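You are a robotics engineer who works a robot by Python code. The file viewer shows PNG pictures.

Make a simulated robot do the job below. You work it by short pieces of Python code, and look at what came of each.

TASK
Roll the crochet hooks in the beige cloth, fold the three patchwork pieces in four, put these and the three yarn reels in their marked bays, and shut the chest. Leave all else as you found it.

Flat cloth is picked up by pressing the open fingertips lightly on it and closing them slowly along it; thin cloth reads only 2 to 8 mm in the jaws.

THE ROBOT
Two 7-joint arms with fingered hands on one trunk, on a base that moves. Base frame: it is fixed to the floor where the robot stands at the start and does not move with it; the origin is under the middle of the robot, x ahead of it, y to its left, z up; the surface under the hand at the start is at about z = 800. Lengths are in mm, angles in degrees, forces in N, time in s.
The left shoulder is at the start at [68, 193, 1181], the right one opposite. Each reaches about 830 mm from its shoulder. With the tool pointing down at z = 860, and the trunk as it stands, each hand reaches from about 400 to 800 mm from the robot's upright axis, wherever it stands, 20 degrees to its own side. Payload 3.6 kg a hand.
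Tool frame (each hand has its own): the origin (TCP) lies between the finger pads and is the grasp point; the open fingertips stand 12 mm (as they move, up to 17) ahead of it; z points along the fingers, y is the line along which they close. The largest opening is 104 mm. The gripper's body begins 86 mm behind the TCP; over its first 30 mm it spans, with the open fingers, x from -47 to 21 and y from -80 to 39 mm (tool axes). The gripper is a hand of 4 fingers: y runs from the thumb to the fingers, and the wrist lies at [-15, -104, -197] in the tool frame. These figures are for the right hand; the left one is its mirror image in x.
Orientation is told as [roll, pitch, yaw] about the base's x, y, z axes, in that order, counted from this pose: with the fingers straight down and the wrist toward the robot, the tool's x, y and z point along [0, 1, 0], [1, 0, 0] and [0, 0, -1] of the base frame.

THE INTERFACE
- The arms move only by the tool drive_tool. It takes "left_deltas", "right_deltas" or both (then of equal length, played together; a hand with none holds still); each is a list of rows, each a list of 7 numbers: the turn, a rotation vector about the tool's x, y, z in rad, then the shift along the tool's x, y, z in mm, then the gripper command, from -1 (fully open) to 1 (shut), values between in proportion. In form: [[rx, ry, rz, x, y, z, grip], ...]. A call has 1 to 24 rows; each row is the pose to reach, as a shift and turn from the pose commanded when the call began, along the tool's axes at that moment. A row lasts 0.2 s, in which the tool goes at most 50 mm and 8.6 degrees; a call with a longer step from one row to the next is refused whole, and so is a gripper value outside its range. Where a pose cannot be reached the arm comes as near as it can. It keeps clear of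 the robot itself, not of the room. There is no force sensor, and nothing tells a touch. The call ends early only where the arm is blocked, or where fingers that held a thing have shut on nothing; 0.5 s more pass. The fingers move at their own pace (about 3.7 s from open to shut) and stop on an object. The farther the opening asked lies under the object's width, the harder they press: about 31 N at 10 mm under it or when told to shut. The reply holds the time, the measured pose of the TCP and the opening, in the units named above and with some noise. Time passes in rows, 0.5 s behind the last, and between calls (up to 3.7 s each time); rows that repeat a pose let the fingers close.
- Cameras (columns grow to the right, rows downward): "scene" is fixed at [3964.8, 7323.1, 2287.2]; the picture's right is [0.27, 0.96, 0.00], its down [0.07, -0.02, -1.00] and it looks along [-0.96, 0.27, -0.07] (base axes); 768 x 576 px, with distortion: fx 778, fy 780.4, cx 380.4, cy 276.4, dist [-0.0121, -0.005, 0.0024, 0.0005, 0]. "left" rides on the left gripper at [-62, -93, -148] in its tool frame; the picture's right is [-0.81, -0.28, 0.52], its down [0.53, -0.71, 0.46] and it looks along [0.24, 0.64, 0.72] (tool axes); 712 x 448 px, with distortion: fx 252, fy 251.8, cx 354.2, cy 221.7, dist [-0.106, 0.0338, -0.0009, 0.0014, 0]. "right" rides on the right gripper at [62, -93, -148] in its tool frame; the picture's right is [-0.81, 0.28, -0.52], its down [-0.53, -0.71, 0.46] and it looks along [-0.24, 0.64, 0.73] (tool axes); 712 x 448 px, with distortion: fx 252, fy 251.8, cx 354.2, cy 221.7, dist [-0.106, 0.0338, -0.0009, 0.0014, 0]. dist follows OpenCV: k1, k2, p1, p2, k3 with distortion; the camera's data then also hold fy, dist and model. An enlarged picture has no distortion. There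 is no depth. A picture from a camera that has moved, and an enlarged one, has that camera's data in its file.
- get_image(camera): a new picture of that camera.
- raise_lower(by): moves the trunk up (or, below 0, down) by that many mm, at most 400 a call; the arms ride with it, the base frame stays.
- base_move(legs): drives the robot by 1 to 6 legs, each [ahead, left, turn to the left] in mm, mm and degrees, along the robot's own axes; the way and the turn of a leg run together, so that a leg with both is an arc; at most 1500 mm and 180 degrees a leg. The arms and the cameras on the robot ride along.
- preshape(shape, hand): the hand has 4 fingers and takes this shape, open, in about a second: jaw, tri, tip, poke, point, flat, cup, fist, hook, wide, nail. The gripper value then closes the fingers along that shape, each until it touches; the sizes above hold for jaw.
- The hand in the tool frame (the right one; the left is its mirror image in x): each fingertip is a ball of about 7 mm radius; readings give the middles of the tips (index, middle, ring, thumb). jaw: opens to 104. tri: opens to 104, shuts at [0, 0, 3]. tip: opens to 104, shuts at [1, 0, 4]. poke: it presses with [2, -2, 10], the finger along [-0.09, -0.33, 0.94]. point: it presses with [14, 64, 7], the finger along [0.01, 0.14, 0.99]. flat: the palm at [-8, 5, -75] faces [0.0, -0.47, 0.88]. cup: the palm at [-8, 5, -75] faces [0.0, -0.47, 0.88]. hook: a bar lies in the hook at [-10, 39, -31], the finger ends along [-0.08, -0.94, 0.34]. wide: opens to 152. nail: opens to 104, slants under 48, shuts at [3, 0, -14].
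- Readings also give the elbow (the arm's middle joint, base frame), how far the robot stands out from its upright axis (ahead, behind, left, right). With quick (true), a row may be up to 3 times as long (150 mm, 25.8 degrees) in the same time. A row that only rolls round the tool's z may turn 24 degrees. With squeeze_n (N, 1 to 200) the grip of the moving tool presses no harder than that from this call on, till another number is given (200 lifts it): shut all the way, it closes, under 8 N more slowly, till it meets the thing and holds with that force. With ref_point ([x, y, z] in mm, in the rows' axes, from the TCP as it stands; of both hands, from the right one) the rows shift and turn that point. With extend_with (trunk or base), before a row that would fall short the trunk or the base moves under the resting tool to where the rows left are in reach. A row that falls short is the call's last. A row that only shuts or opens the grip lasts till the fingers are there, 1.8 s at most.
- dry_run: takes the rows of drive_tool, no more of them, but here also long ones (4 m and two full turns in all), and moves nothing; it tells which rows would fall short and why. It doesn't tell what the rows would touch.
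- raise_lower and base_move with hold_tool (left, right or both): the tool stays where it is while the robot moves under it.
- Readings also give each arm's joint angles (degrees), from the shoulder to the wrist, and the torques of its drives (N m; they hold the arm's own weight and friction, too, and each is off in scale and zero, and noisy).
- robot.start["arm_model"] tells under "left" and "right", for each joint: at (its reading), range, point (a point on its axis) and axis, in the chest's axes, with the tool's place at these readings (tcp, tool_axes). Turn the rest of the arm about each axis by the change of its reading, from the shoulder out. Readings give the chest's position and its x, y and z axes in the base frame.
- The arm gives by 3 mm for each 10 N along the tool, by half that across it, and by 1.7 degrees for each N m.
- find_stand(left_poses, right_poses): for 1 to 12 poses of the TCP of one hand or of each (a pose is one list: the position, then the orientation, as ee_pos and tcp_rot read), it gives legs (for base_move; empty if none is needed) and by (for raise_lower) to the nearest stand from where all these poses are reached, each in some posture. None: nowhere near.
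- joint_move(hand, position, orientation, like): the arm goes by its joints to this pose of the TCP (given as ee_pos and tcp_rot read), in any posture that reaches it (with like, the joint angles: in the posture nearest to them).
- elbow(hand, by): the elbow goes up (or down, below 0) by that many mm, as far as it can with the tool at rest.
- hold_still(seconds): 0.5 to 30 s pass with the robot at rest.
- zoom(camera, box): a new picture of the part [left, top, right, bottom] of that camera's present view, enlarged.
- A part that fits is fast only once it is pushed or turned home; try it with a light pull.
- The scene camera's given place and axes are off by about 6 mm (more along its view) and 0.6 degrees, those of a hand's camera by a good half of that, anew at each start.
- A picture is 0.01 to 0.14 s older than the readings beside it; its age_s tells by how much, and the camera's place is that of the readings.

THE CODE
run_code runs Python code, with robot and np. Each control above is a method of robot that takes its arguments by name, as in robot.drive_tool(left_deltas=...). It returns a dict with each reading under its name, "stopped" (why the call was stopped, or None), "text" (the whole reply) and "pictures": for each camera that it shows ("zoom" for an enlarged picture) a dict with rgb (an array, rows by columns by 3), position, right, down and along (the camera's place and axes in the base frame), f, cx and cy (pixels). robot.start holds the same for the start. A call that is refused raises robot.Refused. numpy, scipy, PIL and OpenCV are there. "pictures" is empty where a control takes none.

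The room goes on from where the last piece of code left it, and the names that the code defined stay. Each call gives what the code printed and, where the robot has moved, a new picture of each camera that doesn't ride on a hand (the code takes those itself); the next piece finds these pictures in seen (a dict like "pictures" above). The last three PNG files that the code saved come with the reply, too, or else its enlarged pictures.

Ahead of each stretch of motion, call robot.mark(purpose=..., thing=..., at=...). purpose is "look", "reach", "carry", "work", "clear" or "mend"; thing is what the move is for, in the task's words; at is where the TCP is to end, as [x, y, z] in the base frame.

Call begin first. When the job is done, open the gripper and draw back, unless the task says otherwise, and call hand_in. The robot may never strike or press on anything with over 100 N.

Request:
begin()

```text
The code runs in /workdir/runs/start0.
clock: 0.0
left_ee_pos: [460.2, 341.0, 1232.3]
left_tcp_rot: [0.0, 0.0, 0.1]
left_finger_gap: 103.7
left_shape: jaw
left_fingertips: [[-6.0, 58.2, 2.5], [11.2, 59.7, 3.8], [28.2, 60.2, 0.1], [-0.1, -59.2, 2.3]]
left_joint angles: [18.2, 114.4, 38.6, 104.5, 104.1, -76.6, 29.4]
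left_joint torques: [6.64, 10.68, 5.52, -2.97, -0.26, 0.68, 0.01]
left_elbow: [113.0, 469.0, 1321.0]
right_ee_pos: [350.4, -60.2, 1243.4]
right_tcp_rot: [0.0, -0.1, 0.0]
right_finger_gap: 103.7
right_shape: jaw
right_fingertips: [[6.3, 57.8, 2.7], [-11.8, 59.1, 4.3], [-28.5, 58.6, -0.1], [-0.1, -59.2, 2.0]]
right_joint angles: [156.7, 35.8, -72.4, 123.6, -77.4, 104.6, -90.2]
right_joint torques: [9.25, -1.64, 4.68, -3.84, -0.69, 0.05, 0.04]
right_elbow: [270.0, -352.0, 1360.0]
trunk travel left (down, up): [-414.0, 122.0]
robot x, y, heading: [-0.6, 1.2, 0.2]
stands out: [540.0, 260.0, 540.0, 420.0]
chest position: [49.8, -0.0, 1190.2]
chest axes: [[0.8905, 0.0, -0.4551], [0.0, 1.0, 0.0], [0.4551, 0.0, 0.8905]]
at 0 s; pictures: scene
```

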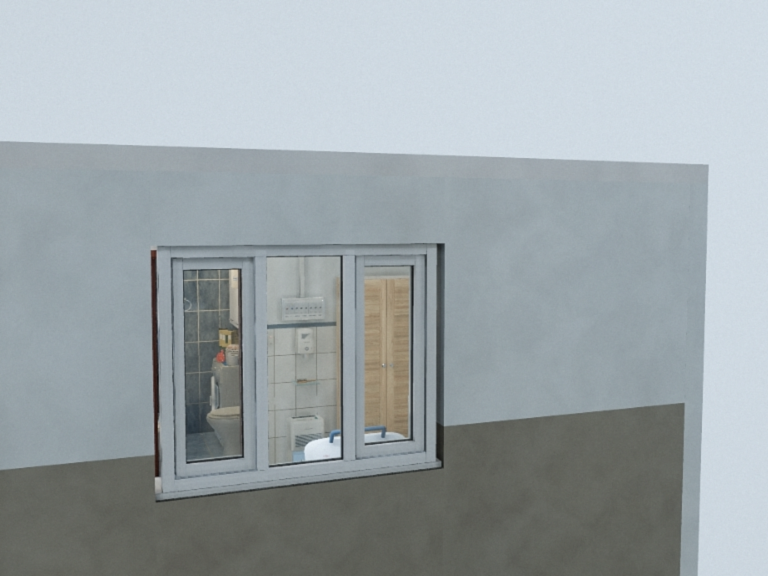

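```python
from PIL import Image
import cv2, json
def save(p,name,scale=1):
    im=Image.fromarray(p['rgb'])
    if scale!=1: im=im.resize((int(im.width*scale),int(im.height*scale)),Image.LANCZOS)
    im.save(name)
L=robot.get_image(camera='left'); R=robot.get_image(camera='right')
print(L['text'])
for k,v in L['pictures']['left'].items():
    if k!='rgb': print(k,v)
for k,v in R['pictures']['right'].items():
    if k!='rgb': print(k,v)
save(L['pictures']['left'],'l.png',2); save(R['pictures']['right'],'r.png',2)
print(robot.start.keys()); print(robot.start['arm_model'])
```

```text
taken
position [ 368.3  279.2 1380.3]
right [-0.2733 -0.8112 -0.5171]
down [-0.7146  0.531  -0.4553]
along [ 0.6439  0.2451 -0.7248]
f 252.0
cx 354.2
cy 221.7
fy 251.8
dist [-0.106   0.0338 -0.0009  0.0014  0.    ]
model radial
age_s 0.014
position [2.5840e+02 8.0000e-01 1.3909e+03]
right [ 0.2761 -0.8102  0.517 ]
down [-0.7121 -0.5337 -0.4562]
along [ 0.6455 -0.2422 -0.7243]
f 252.0
cx 354.2
cy 221.7
fy 251.8
dist [-0.106   0.0338 -0.0009  0.0014  0.    ]
model radial
age_s 0.037
dict_keys(['stopped', 'text', 'clock', 'left_ee_pos', 'left_tcp_rot', 'left_finger_gap', 'left_shape', 'left_fingertips', 'left_joint angles', 'left_joint torques', 'left_elbow', 'right_ee_pos', 'right_tcp_rot', 'right_finger_gap', 'right_shape', 'right_fingertips', 'right_joint angles', 'right_joint torques', 'right_elbow', 'trunk travel left (down, up)', 'robot x, y, heading', 'stands out', 'chest position', 'chest axes', 'pictures', 'arm_model'])
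{'left': {'at': [18.21, 114.36, 38.59, 104.47, 104.07, -76.62, 29.39], 'range': [[-66.0, 170.0], [-23.0, 147.0], [-147.0, 147.0], [2.0, 144.0], [-164.0, 164.0], [-115.0, 115.0], [-172.0, 172.0]], 'point': [[20.0, 124.6, 0.0], [20.0, 192.6, 0.0], [7.9, 277.9, 36.7], [-3.8, 469.3, 145.1], [50.1, 449.2, 222.8], [163.5, 355.9, 352.3], [213.0, 355.9, 328.3]], 'axis': [[0.0, -1.0, 0.0], [0.9499, 0.0, 0.3126], [0.1289, -0.911, -0.3918], [0.8151, 0.3224, -0.4814], [-0.5791, 0.4767, -0.6613], [-0.2139, -0.8716, -0.441], [-0.8993, -0.0005, 0.4373]], 'slides': [False, False, False, False, False, False, False], 'tcp': [346.3, 341.0, 224.2], 'tool_axes': [[-0.0008, 1.0, -0.0005], [0.8904, 0.0009, 0.4551], [0.4551, -0.0001, -0.8904]]}, 'right': {'at': [156.67, 35.75, -72.39, 123.57, -77.41, 104.58, -90.23], 'range': [[-66.0, 170.0], [-23.0, 147.0], [-147.0, 147.0], [2.0, 144.0], [-164.0, 164.0], [-115.0, 115.0], [-172.0, 172.0]], 'point': [[20.0, -124.6, 0.0], [20.0, -192.6, 0.0], [50.1, -247.3, 69.7], [118.6, -352.3, 250.9], [104.7, -264.9, 289.7], [60.5, -75.4, 312.0], [110.0, -75.4, 288.0]], 'axis': [[0.0, -1.0, 0.0], [0.9183, 0.0, -0.3959], [0.3213, -0.5843, 0.7452], [-0.9452, -0.2455, 0.2151], [-0.2254, 0.9676, 0.1139], [-0.4365, 0.0042, -0.8997], [0.8997, 0.0009, -0.4365]], 'slides': [False, False, False, False, False, False, False], 'tcp': [243.4, -60.2, 184.1], 'tool_axes': [[-0.0007, 1.0, 0.0006], [0.89, 0.0004, 0.4559], [0.4559, 0.0009, -0.89]]}}
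at 0 s; pictures: l.png, r.png
```

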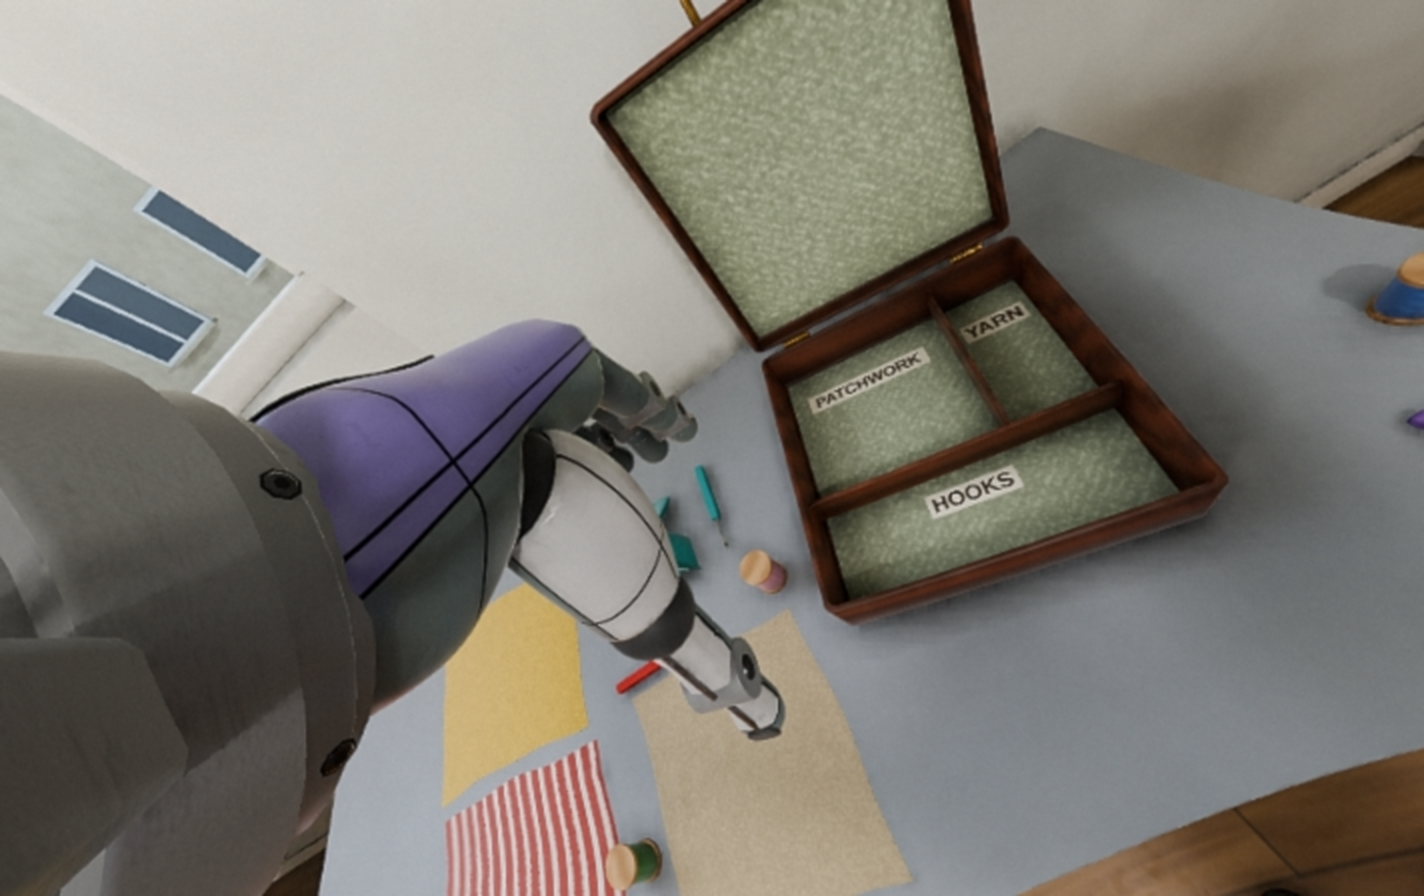

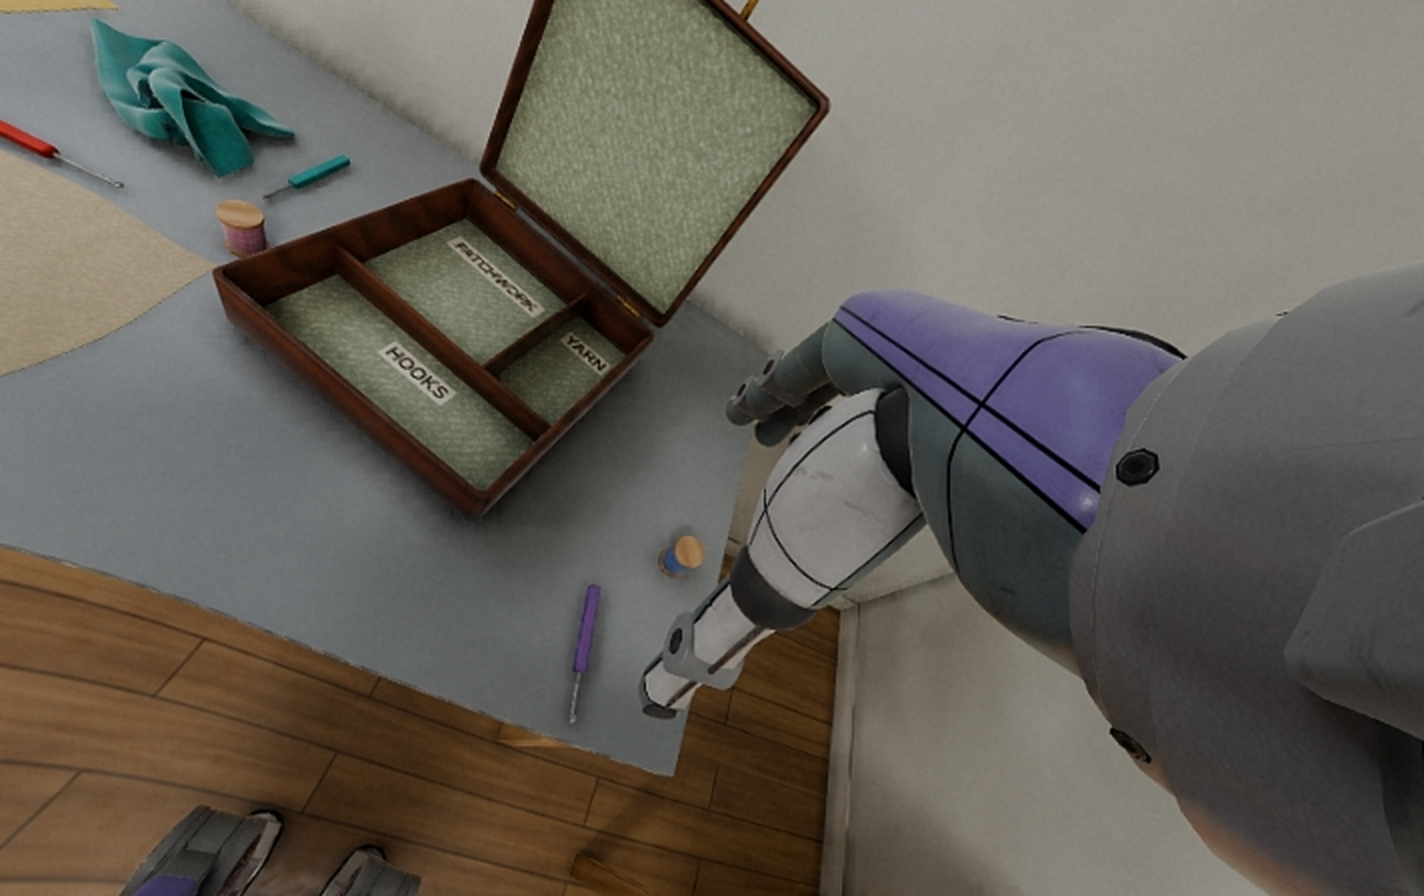

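```python
from scipy.spatial.transform import Rotation as Rot
from PIL import ImageDraw
def camK(p):
    K=np.array([[p['f'],0,p['cx']],[0,p.get('fy',p['f']),p['cy']],[0,0,1.]])
    d=np.array(p.get('dist',[0,0,0,0,0]),float) if p.get('dist') is not None else np.zeros(5)
    Rm=np.array([p['right'],p['down'],p['along']],float)
    return K,d,Rm,np.array(p['position'],float)
def proj(p,P):
    K,d,Rm,c=camK(p); P=np.asarray(P,float); sh=P.shape[:-1]
    q=(P.reshape(-1,3)-c)@Rm.T
    z=np.where(q[:,2]>1e-3,q[:,2],np.nan)
    x=q[:,0]/z;y=q[:,1]/z;r2=x*x+y*y
    f=1+d[0]*r2+d[1]*r2*r2+d[4]*r2**3
    xd=x*f+2*d[2]*x*y+d[3]*(r2+2*x*x); yd=y*f+d[2]*(r2+2*y*y)+2*d[3]*x*y
    u=np.stack([K[0,0]*xd+K[0,2],K[1,1]*yd+K[1,2]],-1)
    return u.reshape(*sh,2)
def ray(p,uv):
    K,d,Rm,c=camK(p)
    xd=(uv[0]-K[0,2])/K[0,0]; yd=(uv[1]-K[1,2])/K[1,1]
    x,y=xd,yd
    for i in range(200):
        r2=x*x+y*y; f=1+d[0]*r2+d[1]*r2*r2+d[4]*r2**3
        ex=x*f+2*d[2]*x*y+d[3]*(r2+2*x*x)-xd; ey=y*f+d[2]*(r2+2*y*y)+2*d[3]*x*y-yd
        x-=0.7*ex; y-=0.7*ey
    v=Rm.T@np.array([x,y,1.]); return c,v/np.linalg.norm(v)
def onz(p,uv,z=800):
    c,v=ray(p,uv); return c+v*(z-c[2])/v[2]
def tri(obs):
    A=np.zeros((3,3));b=np.zeros(3);rs=[]
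    for p,uv in obs:
        c,v=ray(p,uv);M=np.eye(3)-np.outer(v,v);A+=M;b+=M@c;rs.append((c,M))
    X=np.linalg.solve(A,b)
    return X.round(1),[round(float(np.linalg.norm(M@(X-c))),1) for c,M in rs]
def ortho(p,xr,yr,z=800,s=1.0,grid=50,name=None,gain=1.0,marks=()):
    # image up = +x, image left = +y
    H=int((xr[1]-xr[0])*s);W=int((yr[1]-yr[0])*s)
    X=xr[1]-(np.arange(H)+.5)/s;Y=yr[1]-(np.arange(W)+.5)/s
    P=np.stack([np.repeat(X[:,None],W,1),np.repeat(Y[None],H,0),np.full((H,W),float(z))],-1)
    u=np.nan_to_num(proj(p,P),nan=-10).astype(np.float32)
    u=np.clip(u,-50,5000)
    im=cv2.remap(p['rgb'],u[...,0],u[...,1],cv2.INTER_CUBIC)
    im=np.clip(im.astype(float)*gain,0,255).astype(np.uint8)
    I=Image.fromarray(im);D=ImageDraw.Draw(I,'RGBA')
    if grid:
        for x in range(int(np.ceil(xr[0]/grid))*grid,int(xr[1])+1,grid):
            r=(xr[1]-x)*s;D.line([(0,r),(W,r)],fill=(255,255,0,70));D.text((2,r-11),str(x),fill=(255,255,0,255))
        for y in range(int(np.ceil(yr[0]/grid))*grid,int(yr[1])+1,grid):
            c=(yr[1]-y)*s;D.line([(c,0),(c,H)],fill=(255,255,0,70));D.text((c+2,2),str(y),fill=(255,255,0,255))
    for m in marks:
        r=(xr[1]-m[0])*s;c=(yr[1]-m[1])*s;D.line([(c-6,r),(c+6,r)],fill=(255,0,255,255));D.line([(c,r-6),(c,r+6)],fill=(255,0,255,255))
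    if name:I.save(name)
    return im
L0=L['pictures']['left'];R0=R['pictures']['right']
ortho(L0,(150,950),(-500,1000),name='ol.png',s=1);ortho(R0,(150,950),(-500,1000),name='or.png',s=1,gain=1.5)
for n,a,b in [('front-right top',(1227,480),(478,497)),('front-left top',(838,615),(215,271)),('back-left top',(764,362),(474,180)),('back right top',(1015,238),(655,330)),('lid L',(592,112),None),('HOOKS H',(930,497),(392,342)),('pink reel top',(757,566),(240,212)),('beige corner',(789,610),(214,265)),('table corner',(1041,128),(790,360))]:
    if b: print(n,tri([(L0,np.array(a)/2-.25),(R0,np.array(b)/2-.25)]))
```

```text
front-right top (array([479.6,  43.1, 870.8]), [3.2, 3.2])
front-left top (array([535.7, 383.8, 878.6]), [7.4, 7.4])
back-left top (array([914.8, 329.8, 856.7]), [4.1, 4.1])
back right top (array([837.3, -21.5, 875.2]), [9.8, 9.8])
HOOKS H (array([623.6, 243.8, 810. ]), [2.9, 2.9])
pink reel top (array([643.6, 459.5, 839. ]), [4.3, 4.3])
beige corner (array([595.9, 458.5, 786.3]), [4.6, 4.6])
table corner (array([1189.2, -322.4,  716.4]), [22.1, 22.1])
at 0 s; pictures: ol.png, or.png
```

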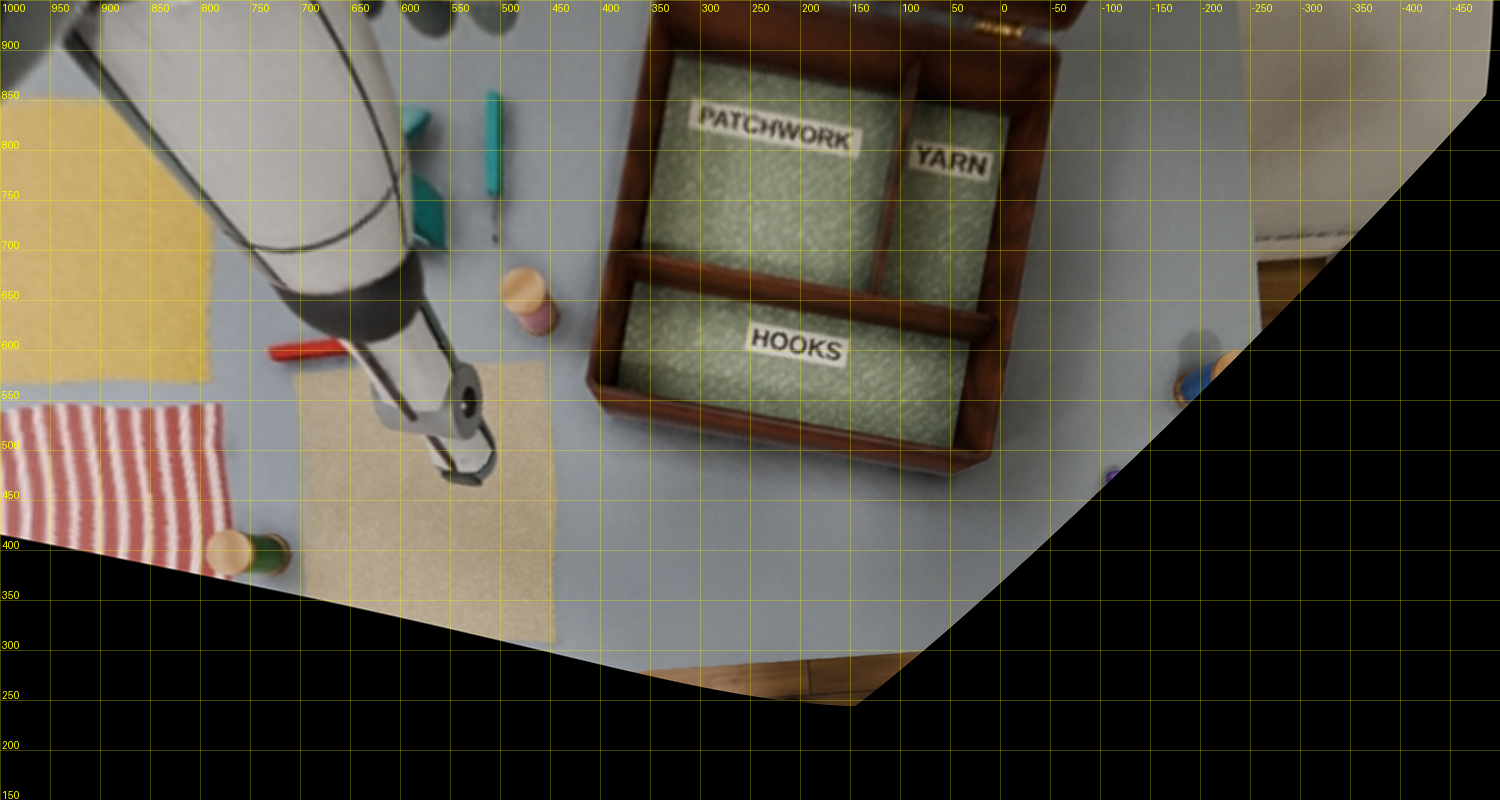

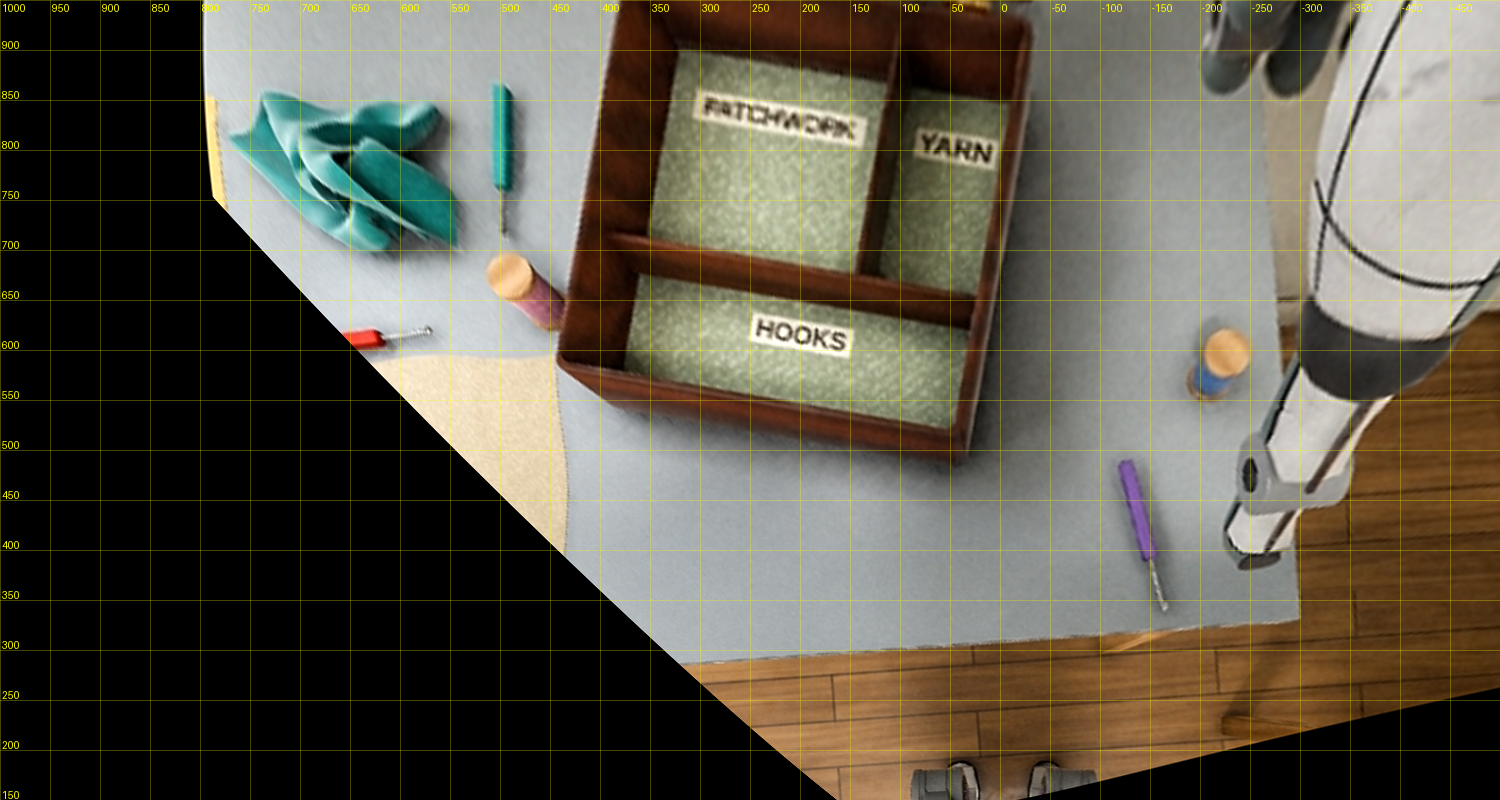

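```python
z1=robot.zoom(camera='right',box=[0,0,200,150]); z2=robot.zoom(camera='left',box=[130,220,470,448]); z3=robot.zoom(camera='left',box=[280,0,640,320])
for z in (z1,z2,z3):
    p=z['pictures']['zoom']; print({k:(v.shape if k=='rgb' else v) for k,v in p.items()})
```

```text
{'position': array([2.5840e+02, 8.0000e-01, 1.3909e+03]), 'right': array([ 0.2761, -0.8102,  0.517 ]), 'down': array([-0.7121, -0.5337, -0.4562]), 'along': array([ 0.6455, -0.2422, -0.7243]), 'f': 680.4, 'cx': 1074.1, 'cy': 651.6, 'age_s': 0.037, 'rgb': (449, 712, 3)}
{'position': array([ 368.3,  279.2, 1380.3]), 'right': array([-0.2733, -0.8112, -0.5171]), 'down': array([-0.7146,  0.531 , -0.4553]), 'along': array([ 0.6439,  0.2451, -0.7248]), 'f': 453.7, 'cx': 464.1, 'cy': 2.9, 'age_s': 0.014, 'rgb': (449, 712, 3)}
{'position': array([ 368.3,  279.2, 1380.3]), 'right': array([-0.2733, -0.8112, -0.5171]), 'down': array([-0.7146,  0.531 , -0.4553]), 'along': array([ 0.6439,  0.2451, -0.7248]), 'f': 326.7, 'cx': 207.0, 'cy': 309.8, 'age_s': 0.014, 'rgb': (449, 712, 3)}
at 0 s; pictures: 004_zoom.png, 005_zoom.png, 006_zoom.png
```

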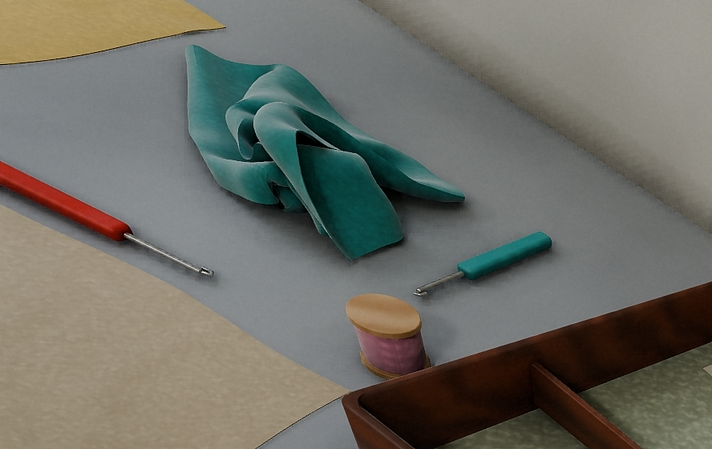

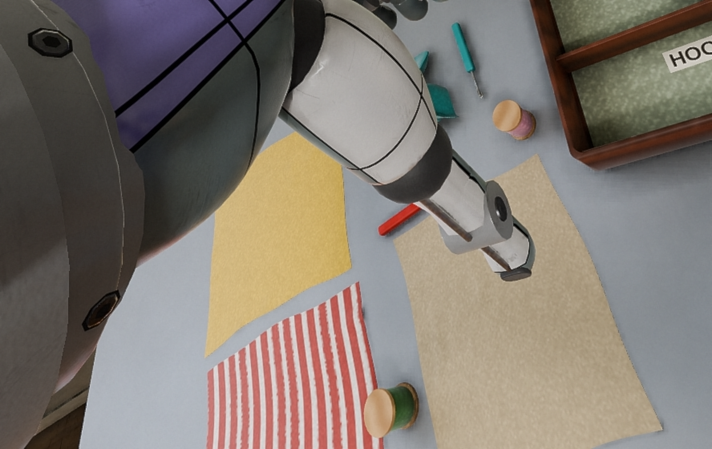

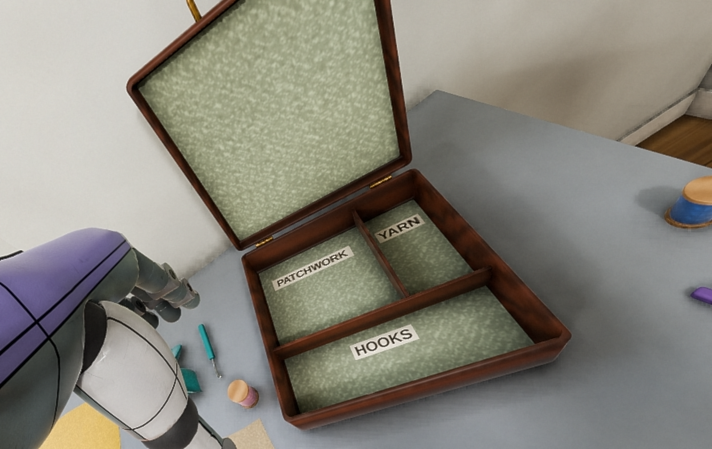

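```python
import time, pickle
def tiles(cam,pts,base=None,mag=3):
    if base is None: base=robot.get_image(camera=cam)['pictures'][cam]
    u=proj(base,pts).reshape(-1,2); u=u[np.isfinite(u).all(1)]
    u=u[(u[:,0]>=0)&(u[:,0]<712)&(u[:,1]>=0)&(u[:,1]<448)]
    out=[]
    if len(u)==0: return base,out
    w,h=712/mag,448/mag
    x0,y0=u.min(0);x1,y1=u.max(0)
    nx=max(1,int(np.ceil((x1-x0)/w/0.95)));ny=max(1,int(np.ceil((y1-y0)/h/0.95)))
    for i in range(nx):
        for j in range(ny):
            cx=x0+(x1-x0)*(i+.5)/nx;cy=y0+(y1-y0)*(j+.5)/ny
            b=[max(0,cx-w/2),max(0,cy-h/2),min(712,cx+w/2),min(448,cy+h/2)]
            if not ((u[:,0]>b[0])&(u[:,0]<b[2])&(u[:,1]>b[1])&(u[:,1]<b[3])).any(): continue
            out.append(robot.zoom(camera=cam,box=[int(v) for v in b])['pictures']['zoom'])
    return base,out
def gridpts(xr,yr,z,s):
    H=int((xr[1]-xr[0])*s);W=int((yr[1]-yr[0])*s)
    X=xr[1]-(np.arange(H)+.5)/s;Y=yr[1]-(np.arange(W)+.5)/s
    return np.stack([np.repeat(X[:,None],W,1),np.repeat(Y[None],H,0),np.full((H,W),float(z))],-1)
def mosaic(ps,xr,yr,z=800,s=1.0,grid=50,name=None,gain=1.0,marks=()):
    P=gridpts(xr,yr,z,s);H,W=P.shape[:2]
    acc=np.zeros((H,W,3));ws=np.zeros((H,W))
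    for i,p in enumerate(ps):
        u=np.clip(np.nan_to_num(proj(p,P),nan=-10),-50,5000).astype(np.float32)
        im=cv2.remap(p['rgb'],u[...,0],u[...,1],cv2.INTER_CUBIC).astype(float)
        h,w=p['rgb'].shape[:2]
        wt=np.clip(np.minimum(np.minimum(u[...,0]-1,w-2-u[...,0]),np.minimum(u[...,1]-1,h-2-u[...,1])),0,30)
        if 'dist' in p: wt=wt*1e-3
        acc+=im*wt[...,None];ws+=wt
    im=np.clip(acc/np.maximum(ws,1e-9)[...,None]*gain,0,255).astype(np.uint8)
    I=Image.fromarray(im.copy());D=ImageDraw.Draw(I,'RGBA')
    if grid:
        for x in range(int(np.ceil(xr[0]/grid))*grid,int(xr[1])+1,grid):
            r=(xr[1]-x)*s;D.line([(0,r),(W,r)],fill=(255,255,0,50));D.text((2,r-11),str(x),fill=(255,255,0,255))
        for y in range(int(np.ceil(yr[0]/grid))*grid,int(yr[1])+1,grid):
            c=(yr[1]-y)*s;D.line([(c,0),(c,H)],fill=(255,255,0,50));D.text((c+2,2),str(y),fill=(255,255,0,255))
    for m in marks:
        r=(xr[1]-m[0])*s;c=(yr[1]-m[1])*s;D.line([(c-6,r),(c+6,r)],fill=(255,0,255,255));D.line([(c,r-6),(c,r+6)],fill=(255,0,255,255))
    if name:I.save(name)
    return im
SHOTS=[]
def look(cam,xr,yr,z=800,s=1.0,name=None,mag=3,gain=None,grid=50,marks=()):
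    base,ts=tiles(cam,gridpts(xr,yr,z,0.1),mag=mag)
    ps=[base]+ts; SHOTS.append((cam,ps))
    mosaic(ps,xr,yr,z,s,grid,name or cam+'_map.png',gain or (1.4 if cam=='right' else 1.0),marks)
    return ps
t=time.time()
S0L=look('left',(200,1100),(-350,1400),s=0.9)
S0R=look('right',(200,1100),(-350,900),s=1.1)
print(time.time()-t,len(S0L),len(S0R))
```

```text
9.965625047683716 10 9
at 0 s; pictures: left_map.png, right_map.png
```

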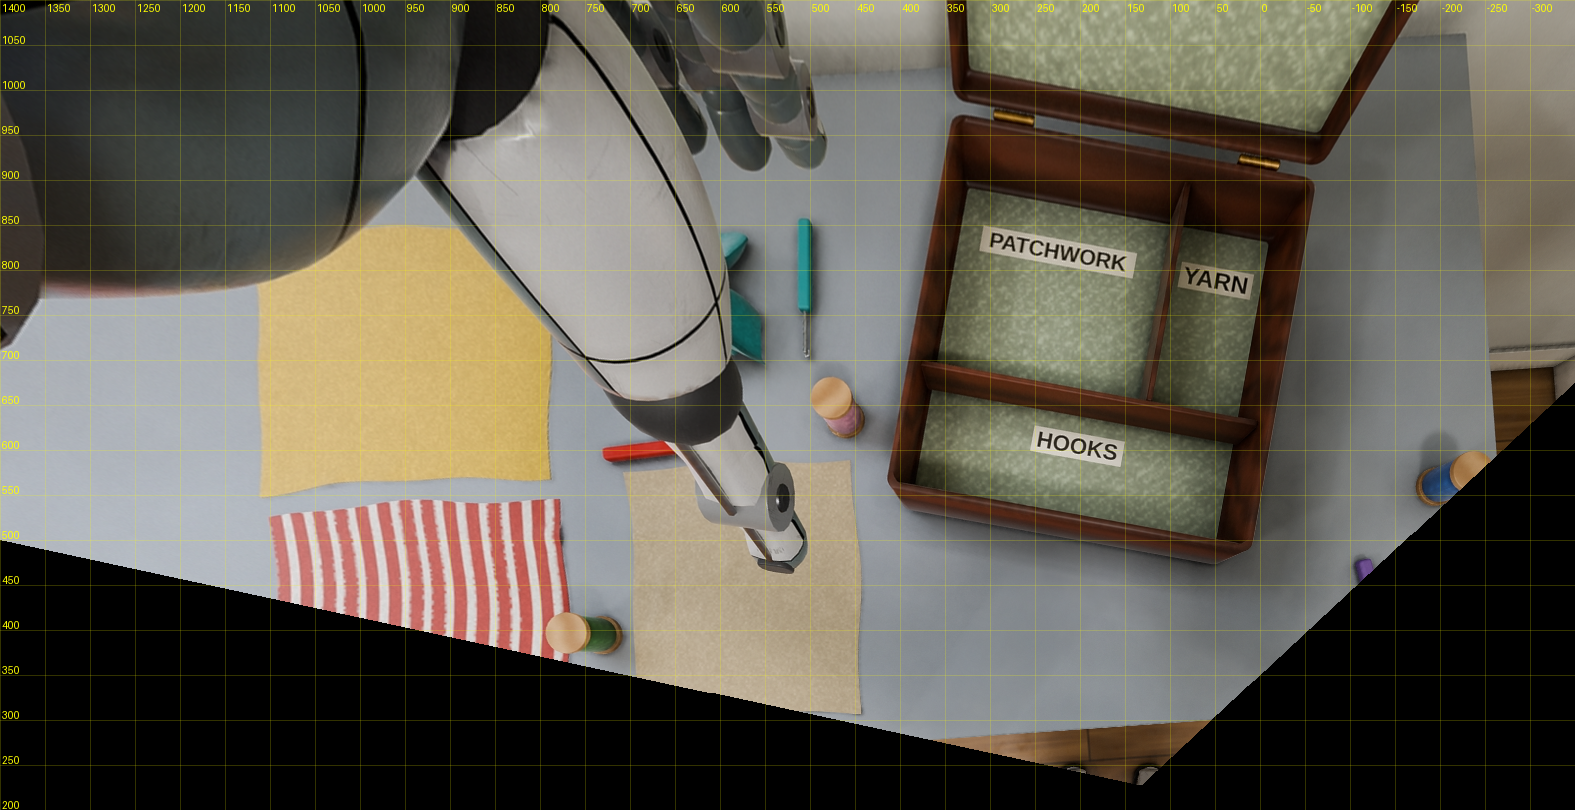

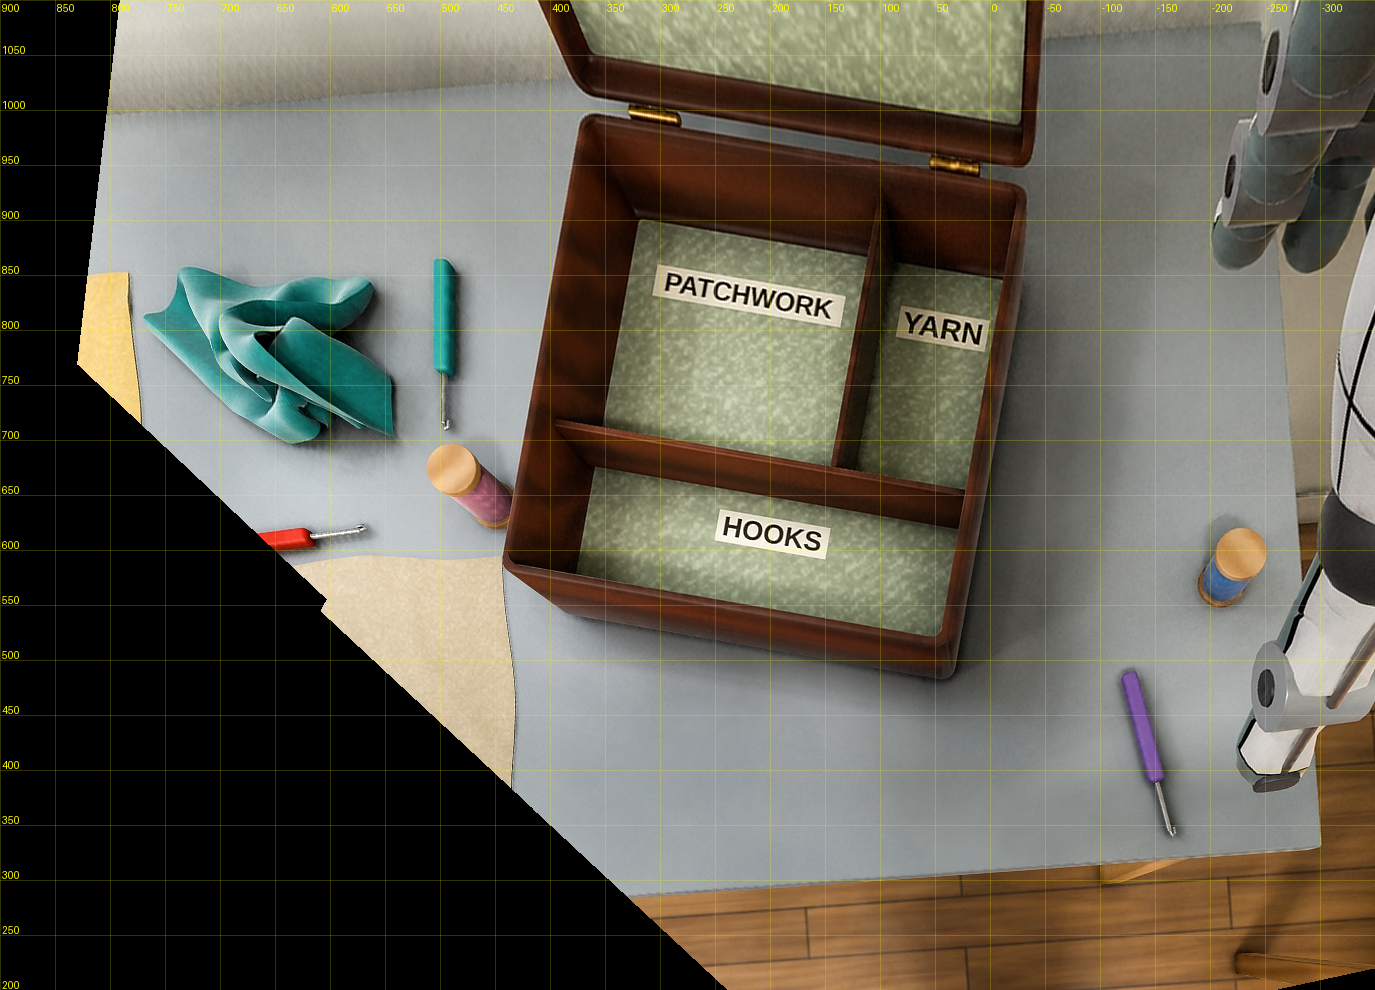

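```python
from scipy.optimize import least_squares
RB=np.array([[0,1,0],[1,0,0],[0,0,-1.]]).T
def RR(r=0,p=0,y=0): return Rot.from_euler('xyz',[r,p,y],degrees=True).as_matrix()@RB
def rpy(Rm): return Rot.from_matrix(Rm@RB.T).as_euler('xyz',degrees=True)
AM=robot.start['arm_model']
def fk(h,q):
    m=AM[h];Rm=np.eye(3);t=np.zeros(3);pts=[]
    for i in range(7):
        a=np.array(m['axis'][i]);a=a/np.linalg.norm(a);p=np.array(m['point'][i])
        pts.append(Rm@p+t)
        Ri=Rot.from_rotvec(a*np.radians(q[i]-m['at'][i])).as_matrix()
        t=Rm@(p-Ri@p)+t;Rm=Rm@Ri
    return Rm@np.array(m['tcp'])+t,Rm@np.array(m['tool_axes']).T,pts
ST=dict(robot.start)
def chest(st=None):
    st=st or ST
    return np.array(st['chest position']),np.array(st['chest axes']).T
def fkw(h,q,ch=None):
    c,C=ch or chest();p,Rm,pts=fk(h,q);return c+C@p,C@Rm,[c+C@x for x in pts]
print(fkw('right',ST['right_joint angles'])[:2],fkw('right',ST['right_joint angles'])[2][3],ST['right_elbow'])
def ik(h,p,Rm,q0,ch=None,w=0.02):
    rg=np.array(AM[h]['range']);q0=np.clip(q0,rg[:,0]+2.1,rg[:,1]-2.1)
    def f(q):
        a,b,_=fkw(h,q,ch)
        return np.r_[a-p,200*Rot.from_matrix(Rot.from_matrix(b).as_matrix()@Rm.T).as_rotvec(),w*(q-q0)]
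    s=least_squares(f,q0,bounds=(rg[:,0]+2,rg[:,1]-2),max_nfev=60)
    return s.x,float(np.linalg.norm(s.fun[:6]))
CMD={};GR={'left':-1.,'right':-1.}
def meas(h,st=None):
    st=st or ST
    return np.array(st[h+'_ee_pos'],float),RR(*st[h+'_tcp_rot'])
def sync(hs=('left','right')):
    for h in hs: CMD[h]=meas(h)
sync()
def show(r=None):
    r=r or ST
    print('t',r['clock'],'stopped',r['stopped'],'base',r['robot x, y, heading'],'chest',r['chest position'],'bow',round(float(np.degrees(np.arcsin(-r['chest axes'][0][2]))),1))
    for h in ('left','right'):
        print(' ',h,r[h+'_ee_pos'],r[h+'_tcp_rot'],'gap',r[h+'_finger_gap'],r[h+'_shape'],'q',r[h+'_joint angles'],'elb',r[h+'_elbow'])
LOG=[]
def upd(r):
    global ST
    ST=r;LOG.append({k:v for k,v in r.items() if k!='pictures'});return r
def g_of(gap,mx=104.): return float(np.clip(1-2*gap/mx,-1,1))
u=proj(R0,[420,-143,805]);print(u)
z=robot.zoom(camera='right',box=[int(u[0]-65),int(u[1]-41),int(u[0]+65),int(u[1]+41)])['pictures']['zoom']
u=proj(R0,[610,640,805]);print(u)
z=robot.zoom(camera='right',box=[0,50,90,107])['pictures']['zoom']
z=robot.zoom(camera='right',box=[100,65,190,130])['pictures']['zoom']
```

```text
(array([ 350.30143271,  -60.52227057, 1243.42697732]), array([[ 6.79088182e-04,  1.00002454e+00,  1.32021928e-03],
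       [ 9.99999770e-01, -6.29708893e-04,  9.67772114e-04],
       [ 9.21873616e-04,  1.31924972e-03, -1.00002460e+00]])) [ 269.4007614  -352.53381523 1359.66518055] [270.0, -352.0, 1360.0]
[292.38854228 321.51331522]
[ 7.38291046 65.46623682]
at 0 s; pictures: 026_zoom.png, 027_zoom.png, 028_zoom.png
```

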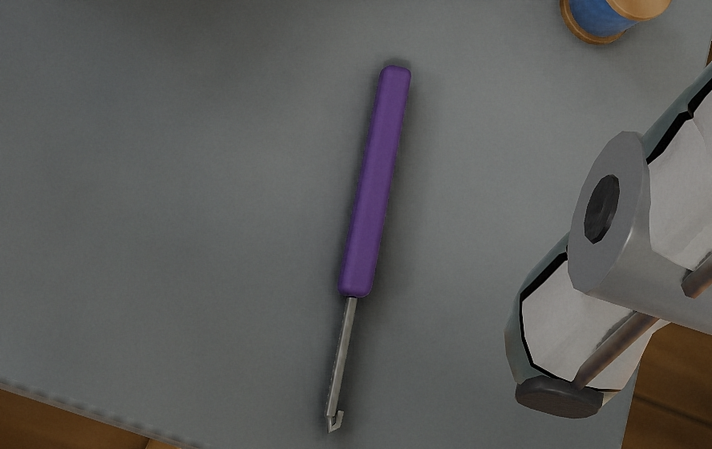

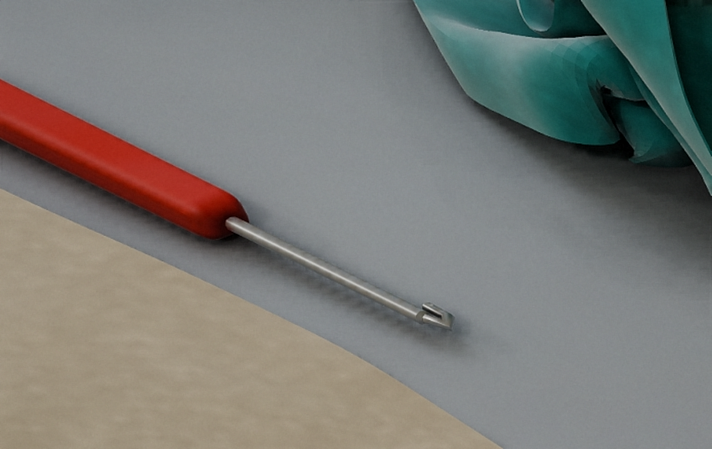

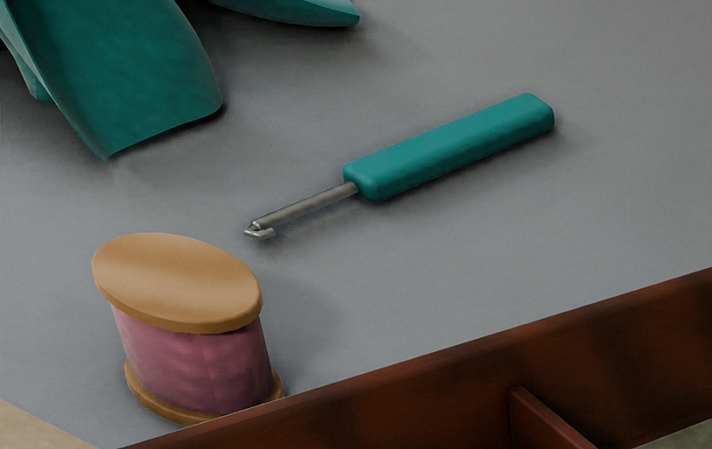

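```python
from scipy.ndimage import gaussian_filter1d
def slerp(A,B,t): return Rot.from_rotvec(Rot.from_matrix(B@A.T).as_rotvec()*t).as_matrix()@A
def ang(A,B): return float(np.degrees(np.linalg.norm(Rot.from_matrix(B@A.T).as_rotvec())))
def plan(W,v=42,w=7.5,sm=0.7,ease=1.5):
    """W: {hand:[(pos,R,grip),...]} same length; v scalar or per segment (mm/row). returns {hand:[(p,R,g)]}"""
    hs=list(W);K=len(W[hs[0]]);vs=list(v) if hasattr(v,'__len__') else [v]*K
    full={}
    for h in hs:
        pts=[(CMD[h][0],CMD[h][1],GR[h])]
        for x in W[h]:
            x=tuple(x)+(None,)*(3-len(x))
            pts.append((pts[-1][0] if x[0] is None else np.array(x[0],float),pts[-1][1] if x[1] is None else x[1],pts[-1][2] if x[2] is None else x[2]))
        full[h]=pts
    T=[max(max(np.linalg.norm(full[h][k+1][0]-full[h][k][0])/vs[k],ang(full[h][k][1],full[h][k+1][1])/w) for h in hs) for k in range(K)]
    T=np.maximum(T,0.3);cT=np.r_[0,np.cumsum(T)];tot=cT[-1]
    M=max(20,int(tot*20));ts=np.linspace(0,tot,M+1);out={}
    e=min(ease,tot);n=int(np.ceil(tot+e));tt=np.arange(1,n+1)/n*(tot+e)
    def sfun(t):
        if e<=0: return t
        if t<e: return t*t/(2*e)
        if t>tot: return tot-(tot+e-t)**2/(2*e)
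        return t-e/2
    ss=np.array([sfun(t) for t in tt])
    for h in hs:
        P=[];Q=[];G=[]
        for t in ts:
            k=min(K-1,np.searchsorted(cT,t,side='right')-1);f=(t-cT[k])/T[k];a,b=full[h][k],full[h][k+1]
            P.append(a[0]+(b[0]-a[0])*f);q=Rot.from_matrix(slerp(a[1],b[1],f)).as_quat()
            if Q and q@Q[-1]<0:q=-q
            Q.append(q);G.append(a[2]+(b[2]-a[2])*f)
        X=np.c_[np.array(P),np.array(Q)]
        if sm>0 and K>1:
            Xe=np.r_[2*X[0]-X[:0:-1],X,2*X[-1]-X[-2::-1]];X=gaussian_filter1d(Xe,sm*M/tot,axis=0,mode='nearest')[M:2*M+1]
        rows=[]
        for s in ss:
            x=np.array([np.interp(s,ts,X[:,j]) for j in range(7)])
            rows.append((x[:3],Rot.from_quat(x[3:]).as_matrix(),float(np.interp(s,ts,G))))
        rows[-1]=full[h][-1];out[h]=rows
    return out
def torows(h,rows,base=None):
    p0,R0_=base or CMD[h]
    return [[float(x) for x in np.r_[Rot.from_matrix(R0_.T@Rm).as_rotvec(),R0_.T@(p-p0),np.clip(g,-1,1)]] for p,Rm,g in rows]
def play(Pl,verbose=True,**kw):
    hs=list(Pl);n=len(Pl[hs[0]]);nc=int(np.ceil(n/24));b=np.linspace(0,n,nc+1).round().astype(int)
    for i in range(nc):
        a={h+'_deltas':torows(h,Pl[h][b[i]:b[i+1]]) for h in hs}
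        r=upd(robot.drive_tool(**a,**kw))
        for h in hs:
            p,Rm,g=Pl[h][b[i+1]-1];CMD[h]=(np.array(p,float),Rm);GR[h]=g
        if r['stopped']:
            print('STOPPED',r['text']);sync(hs);break
        ex=[l for l in r['text'].split('\n') if not any(l.startswith(k) for k in ('clock','left_','right_','trunk travel','robot x','stands out','chest '))]
        if ex and verbose: print('NOTE',ex)
    if verbose:
        for h in hs:
            p,Rm=meas(h);print(h,'rows',n,'at',p,ST[h+'_tcp_rot'],'err',(p-CMD[h][0]).round(1),round(ang(Rm,CMD[h][1]),1),'gap',ST[h+'_finger_gap'],'q',np.round(ST[h+'_joint angles']).astype(int).tolist())
    return r
def dry(Pl):
    a={}
    for h in Pl:
        n=len(Pl[h]);idx=np.unique(np.linspace(0,n-1,min(n,24)).round().astype(int));a[h+'_deltas']=torows(h,[Pl[h][i] for i in idx])
    r=robot.dry_run(**a);print(r['text']);return r
def go(L=None,R=None,v=42,w=7.5,sm=0.7,ease=1.5,test=False,**kw):
    W={}
    if L is not None:W['left']=L
    if R is not None:W['right']=R
    Pl=plan(W,v,w,sm,ease)
    if test: print('rows',len(list(Pl.values())[0]));dry(Pl);return Pl
    return play(Pl,**kw)
def grip(L=None,R=None,n=1,**kw):
    Pl={}
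    for h,g in (('left',L),('right',R)):
        if g is not None:
            gs=np.linspace(GR[h],g,n+1)[1:] if n>1 else [g]
            Pl[h]=[(CMD[h][0],CMD[h][1],float(x)) for x in gs]
    return play(Pl,**kw)
def iksim(Pl,q0=None,ch=None,every=3):
    for h in Pl:
        q=np.array((q0 or {}).get(h,ST[h+'_joint angles']),float)
        for i,(p,Rm,g) in enumerate(Pl[h]):
            q,e=ik(h,p,Rm,q,ch)
            if i%every==0 or i==len(Pl[h])-1: print(h,i,p.round(),q.round().astype(int).tolist(),round(e,1),'elb',fkw(h,q,ch)[2][3].round())
Pl=go(R=[([425,-139,900],RR(0,0,105),0.3),([425,-139,815],None,None)],test=True)
iksim(Pl)
Pl=go(R=[([425,-139,900],RR(0,0,-75),0.3),([425,-139,815],None,None)],test=True)
iksim(Pl)
```

```text
rows 18
right hand would fall short: row 10, 11, 12, 13, 14, 15, 16, 17, 18 (row 10: joint 7 at its end (1 is at the shoulder); short by 16.0 mm and 5.0 degrees; another posture of the arm reaches the last pose; with extend_with the robot looks for a place from which the rows are in reach)
right fingertips at the last pose, as now bent (base frame): [[404.0, -84.0, 812.0], [420.0, -79.0, 811.0], [436.0, -74.0, 815.0], [440.0, -196.0, 813.0]]
right 0 [ 352.  -62. 1236.] [155, 37, -72, 125, -78, 103, -92] 0.0 elb [ 271. -358. 1352.]
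right 3 [ 367.  -78. 1166.] [141, 49, -72, 135, -86, 88, -114] 0.0 elb [ 268. -411. 1282.]
right 6 [ 383.  -94. 1095.] [127, 60, -75, 137, -90, 72, -145] 0.0 elb [ 244. -449. 1219.]
right 9 [ 398. -111. 1023.] [129, 63, -94, 134, -90, 56, -170] 21.3 elb [ 231. -458. 1212.]
right 12 [ 414. -127.  951.] [155, 47, -145, 134, -109, 21, -170] 67.2 elb [ 260. -409. 1301.]
right 15 [ 425. -139.  865.] [138, 44, -145, 126, -131, 16, -170] 89.7 elb [ 298. -396. 1243.]
right 17 [ 425. -139.  815.] [129, 44, -145, 119, -138, 10, -170] 81.2 elb [ 305. -395. 1207.]
rows 14
every row is in reach
right fingertips at the last pose, as now bent (base frame): [[445.0, -193.0, 812.0], [429.0, -198.0, 811.0], [413.0, -203.0, 815.0], [409.0, -82.0, 813.0]]
right 0 [ 353.  -63. 1233.] [156, 36, -74, 125, -78, 105, -87] 0.0 elb [ 271. -353. 1358.]
right 3 [ 374.  -85. 1136.] [150, 35, -86, 134, -87, 107, -61] 0.0 elb [ 296. -345. 1332.]
right 6 [ 395. -108. 1037.] [140, 31, -100, 134, -96, 108, -37] 0.0 elb [ 330. -328. 1286.]
right 9 [ 417. -130.  937.] [127, 28, -110, 124, -103, 107, -19] 0.0 elb [ 353. -316. 1223.]
right 12 [ 425. -139.  828.] [115, 25, -118, 112, -112, 101, -13] 0.0 elb [ 361. -299. 1156.]
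right 13 [ 425. -139.  815.] [113, 24, -119, 111, -113, 99, -12] 0.0 elb [ 361. -297. 1148.]
at 0 s; pictures: scene
```

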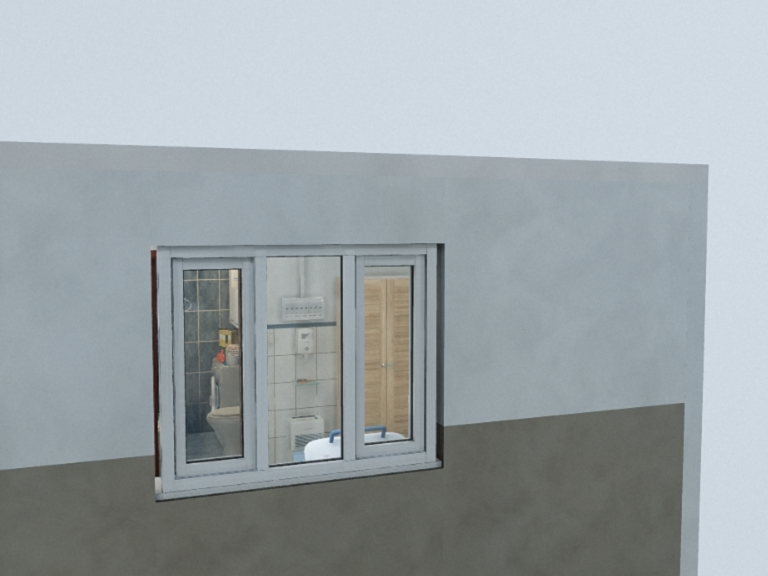

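```python
robot.mark(purpose='reach',thing='purple crochet hook',at=[425,-139,800])
r=upd(robot.preshape(shape='nail',hand='right'));print(r['text'])
GR['right']=-1.
go(R=[([422,-137,900],RR(0,0,-75),g_of(28))])
print(ST['right_fingertips']);show()
S1R=look('right',(300,650),(-330,50),s=3,mag=3)
save(S1R[0],'r.png',2)
```

```text
clock: 0.9
left_ee_pos: [460.2, 341.0, 1232.3]
left_tcp_rot: [0.0, 0.0, 0.1]
left_finger_gap: 103.7
left_shape: jaw
left_fingertips: [[-6.0, 58.2, 2.5], [11.2, 59.7, 3.8], [28.2, 60.2, 0.1], [-0.1, -59.2, 2.3]]
left_joint angles: [18.2, 114.4, 38.6, 104.5, 104.1, -76.6, 29.4]
left_joint torques: [6.97, 10.71, 5.3, -2.21, -0.35, 0.6, 0.01]
left_elbow: [113.0, 469.0, 1321.0]
right_ee_pos: [350.3, -60.2, 1243.4]
right_tcp_rot: [0.1, -0.1, 0.0]
right_finger_gap: 103.1
right_shape: nail
right_fingertips: [[0.8, 57.9, 2.7], [-9.6, -4.0, -42.3], [-24.9, -7.0, -49.9], [-0.1, -59.2, 2.0]]
right_joint angles: [156.7, 35.8, -72.4, 123.6, -77.4, 104.6, -90.2]
right_joint torques: [9.14, -1.56, 4.66, -3.94, -0.67, 0.0, 0.0]
right_elbow: [270.0, -352.0, 1360.0]
trunk travel left (down, up): [-414.0, 122.0]
robot x, y, heading: [-0.6, 1.2, 0.2]
stands out: [540.0, 260.0, 540.0, 420.0]
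chest position: [49.8, -0.0, 1190.2]
chest axes: [[0.8905, 0.0, -0.455], [0.0, 1.0, 0.0], [0.455, 0.0, 0.8905]]
NOTE ["right joints allow a turn about the tool's z of: [210.0, -120.0]"]
right rows 12 at [ 421.1 -137.3  899.6] [-0.1, 0.1, -74.8] err [-0.9 -0.3 -0.4] 0.2 gap 30.8 q [130, 24, -121, 119, -99, 98, -12]
[[2.0, 22.5, -13.5], [-8.9, -3.2, -46.7], [-25.8, -6.6, -53.9], [1.8, -23.4, -15.0]]
t 3.8 stopped None base [-0.6, 1.2, 0.2] chest [49.8, -0.0, 1189.9] bow 27.1
  left [460.2, 340.9, 1232.5] [0.0, 0.0, 0.1] gap 103.7 jaw q [18.3, 114.4, 38.6, 104.4, 104.1, -76.7, 29.4] elb [113.0, 469.0, 1321.0]
  right [421.1, -137.3, 899.6] [-0.1, 0.1, -74.8] gap 30.8 nail q [130.3, 23.6, -121.1, 118.6, -99.2, 97.9, -11.8] elb [359.0, -295.0, 1234.0]
at 4 s; pictures: scene, right_map.png, r.png
```

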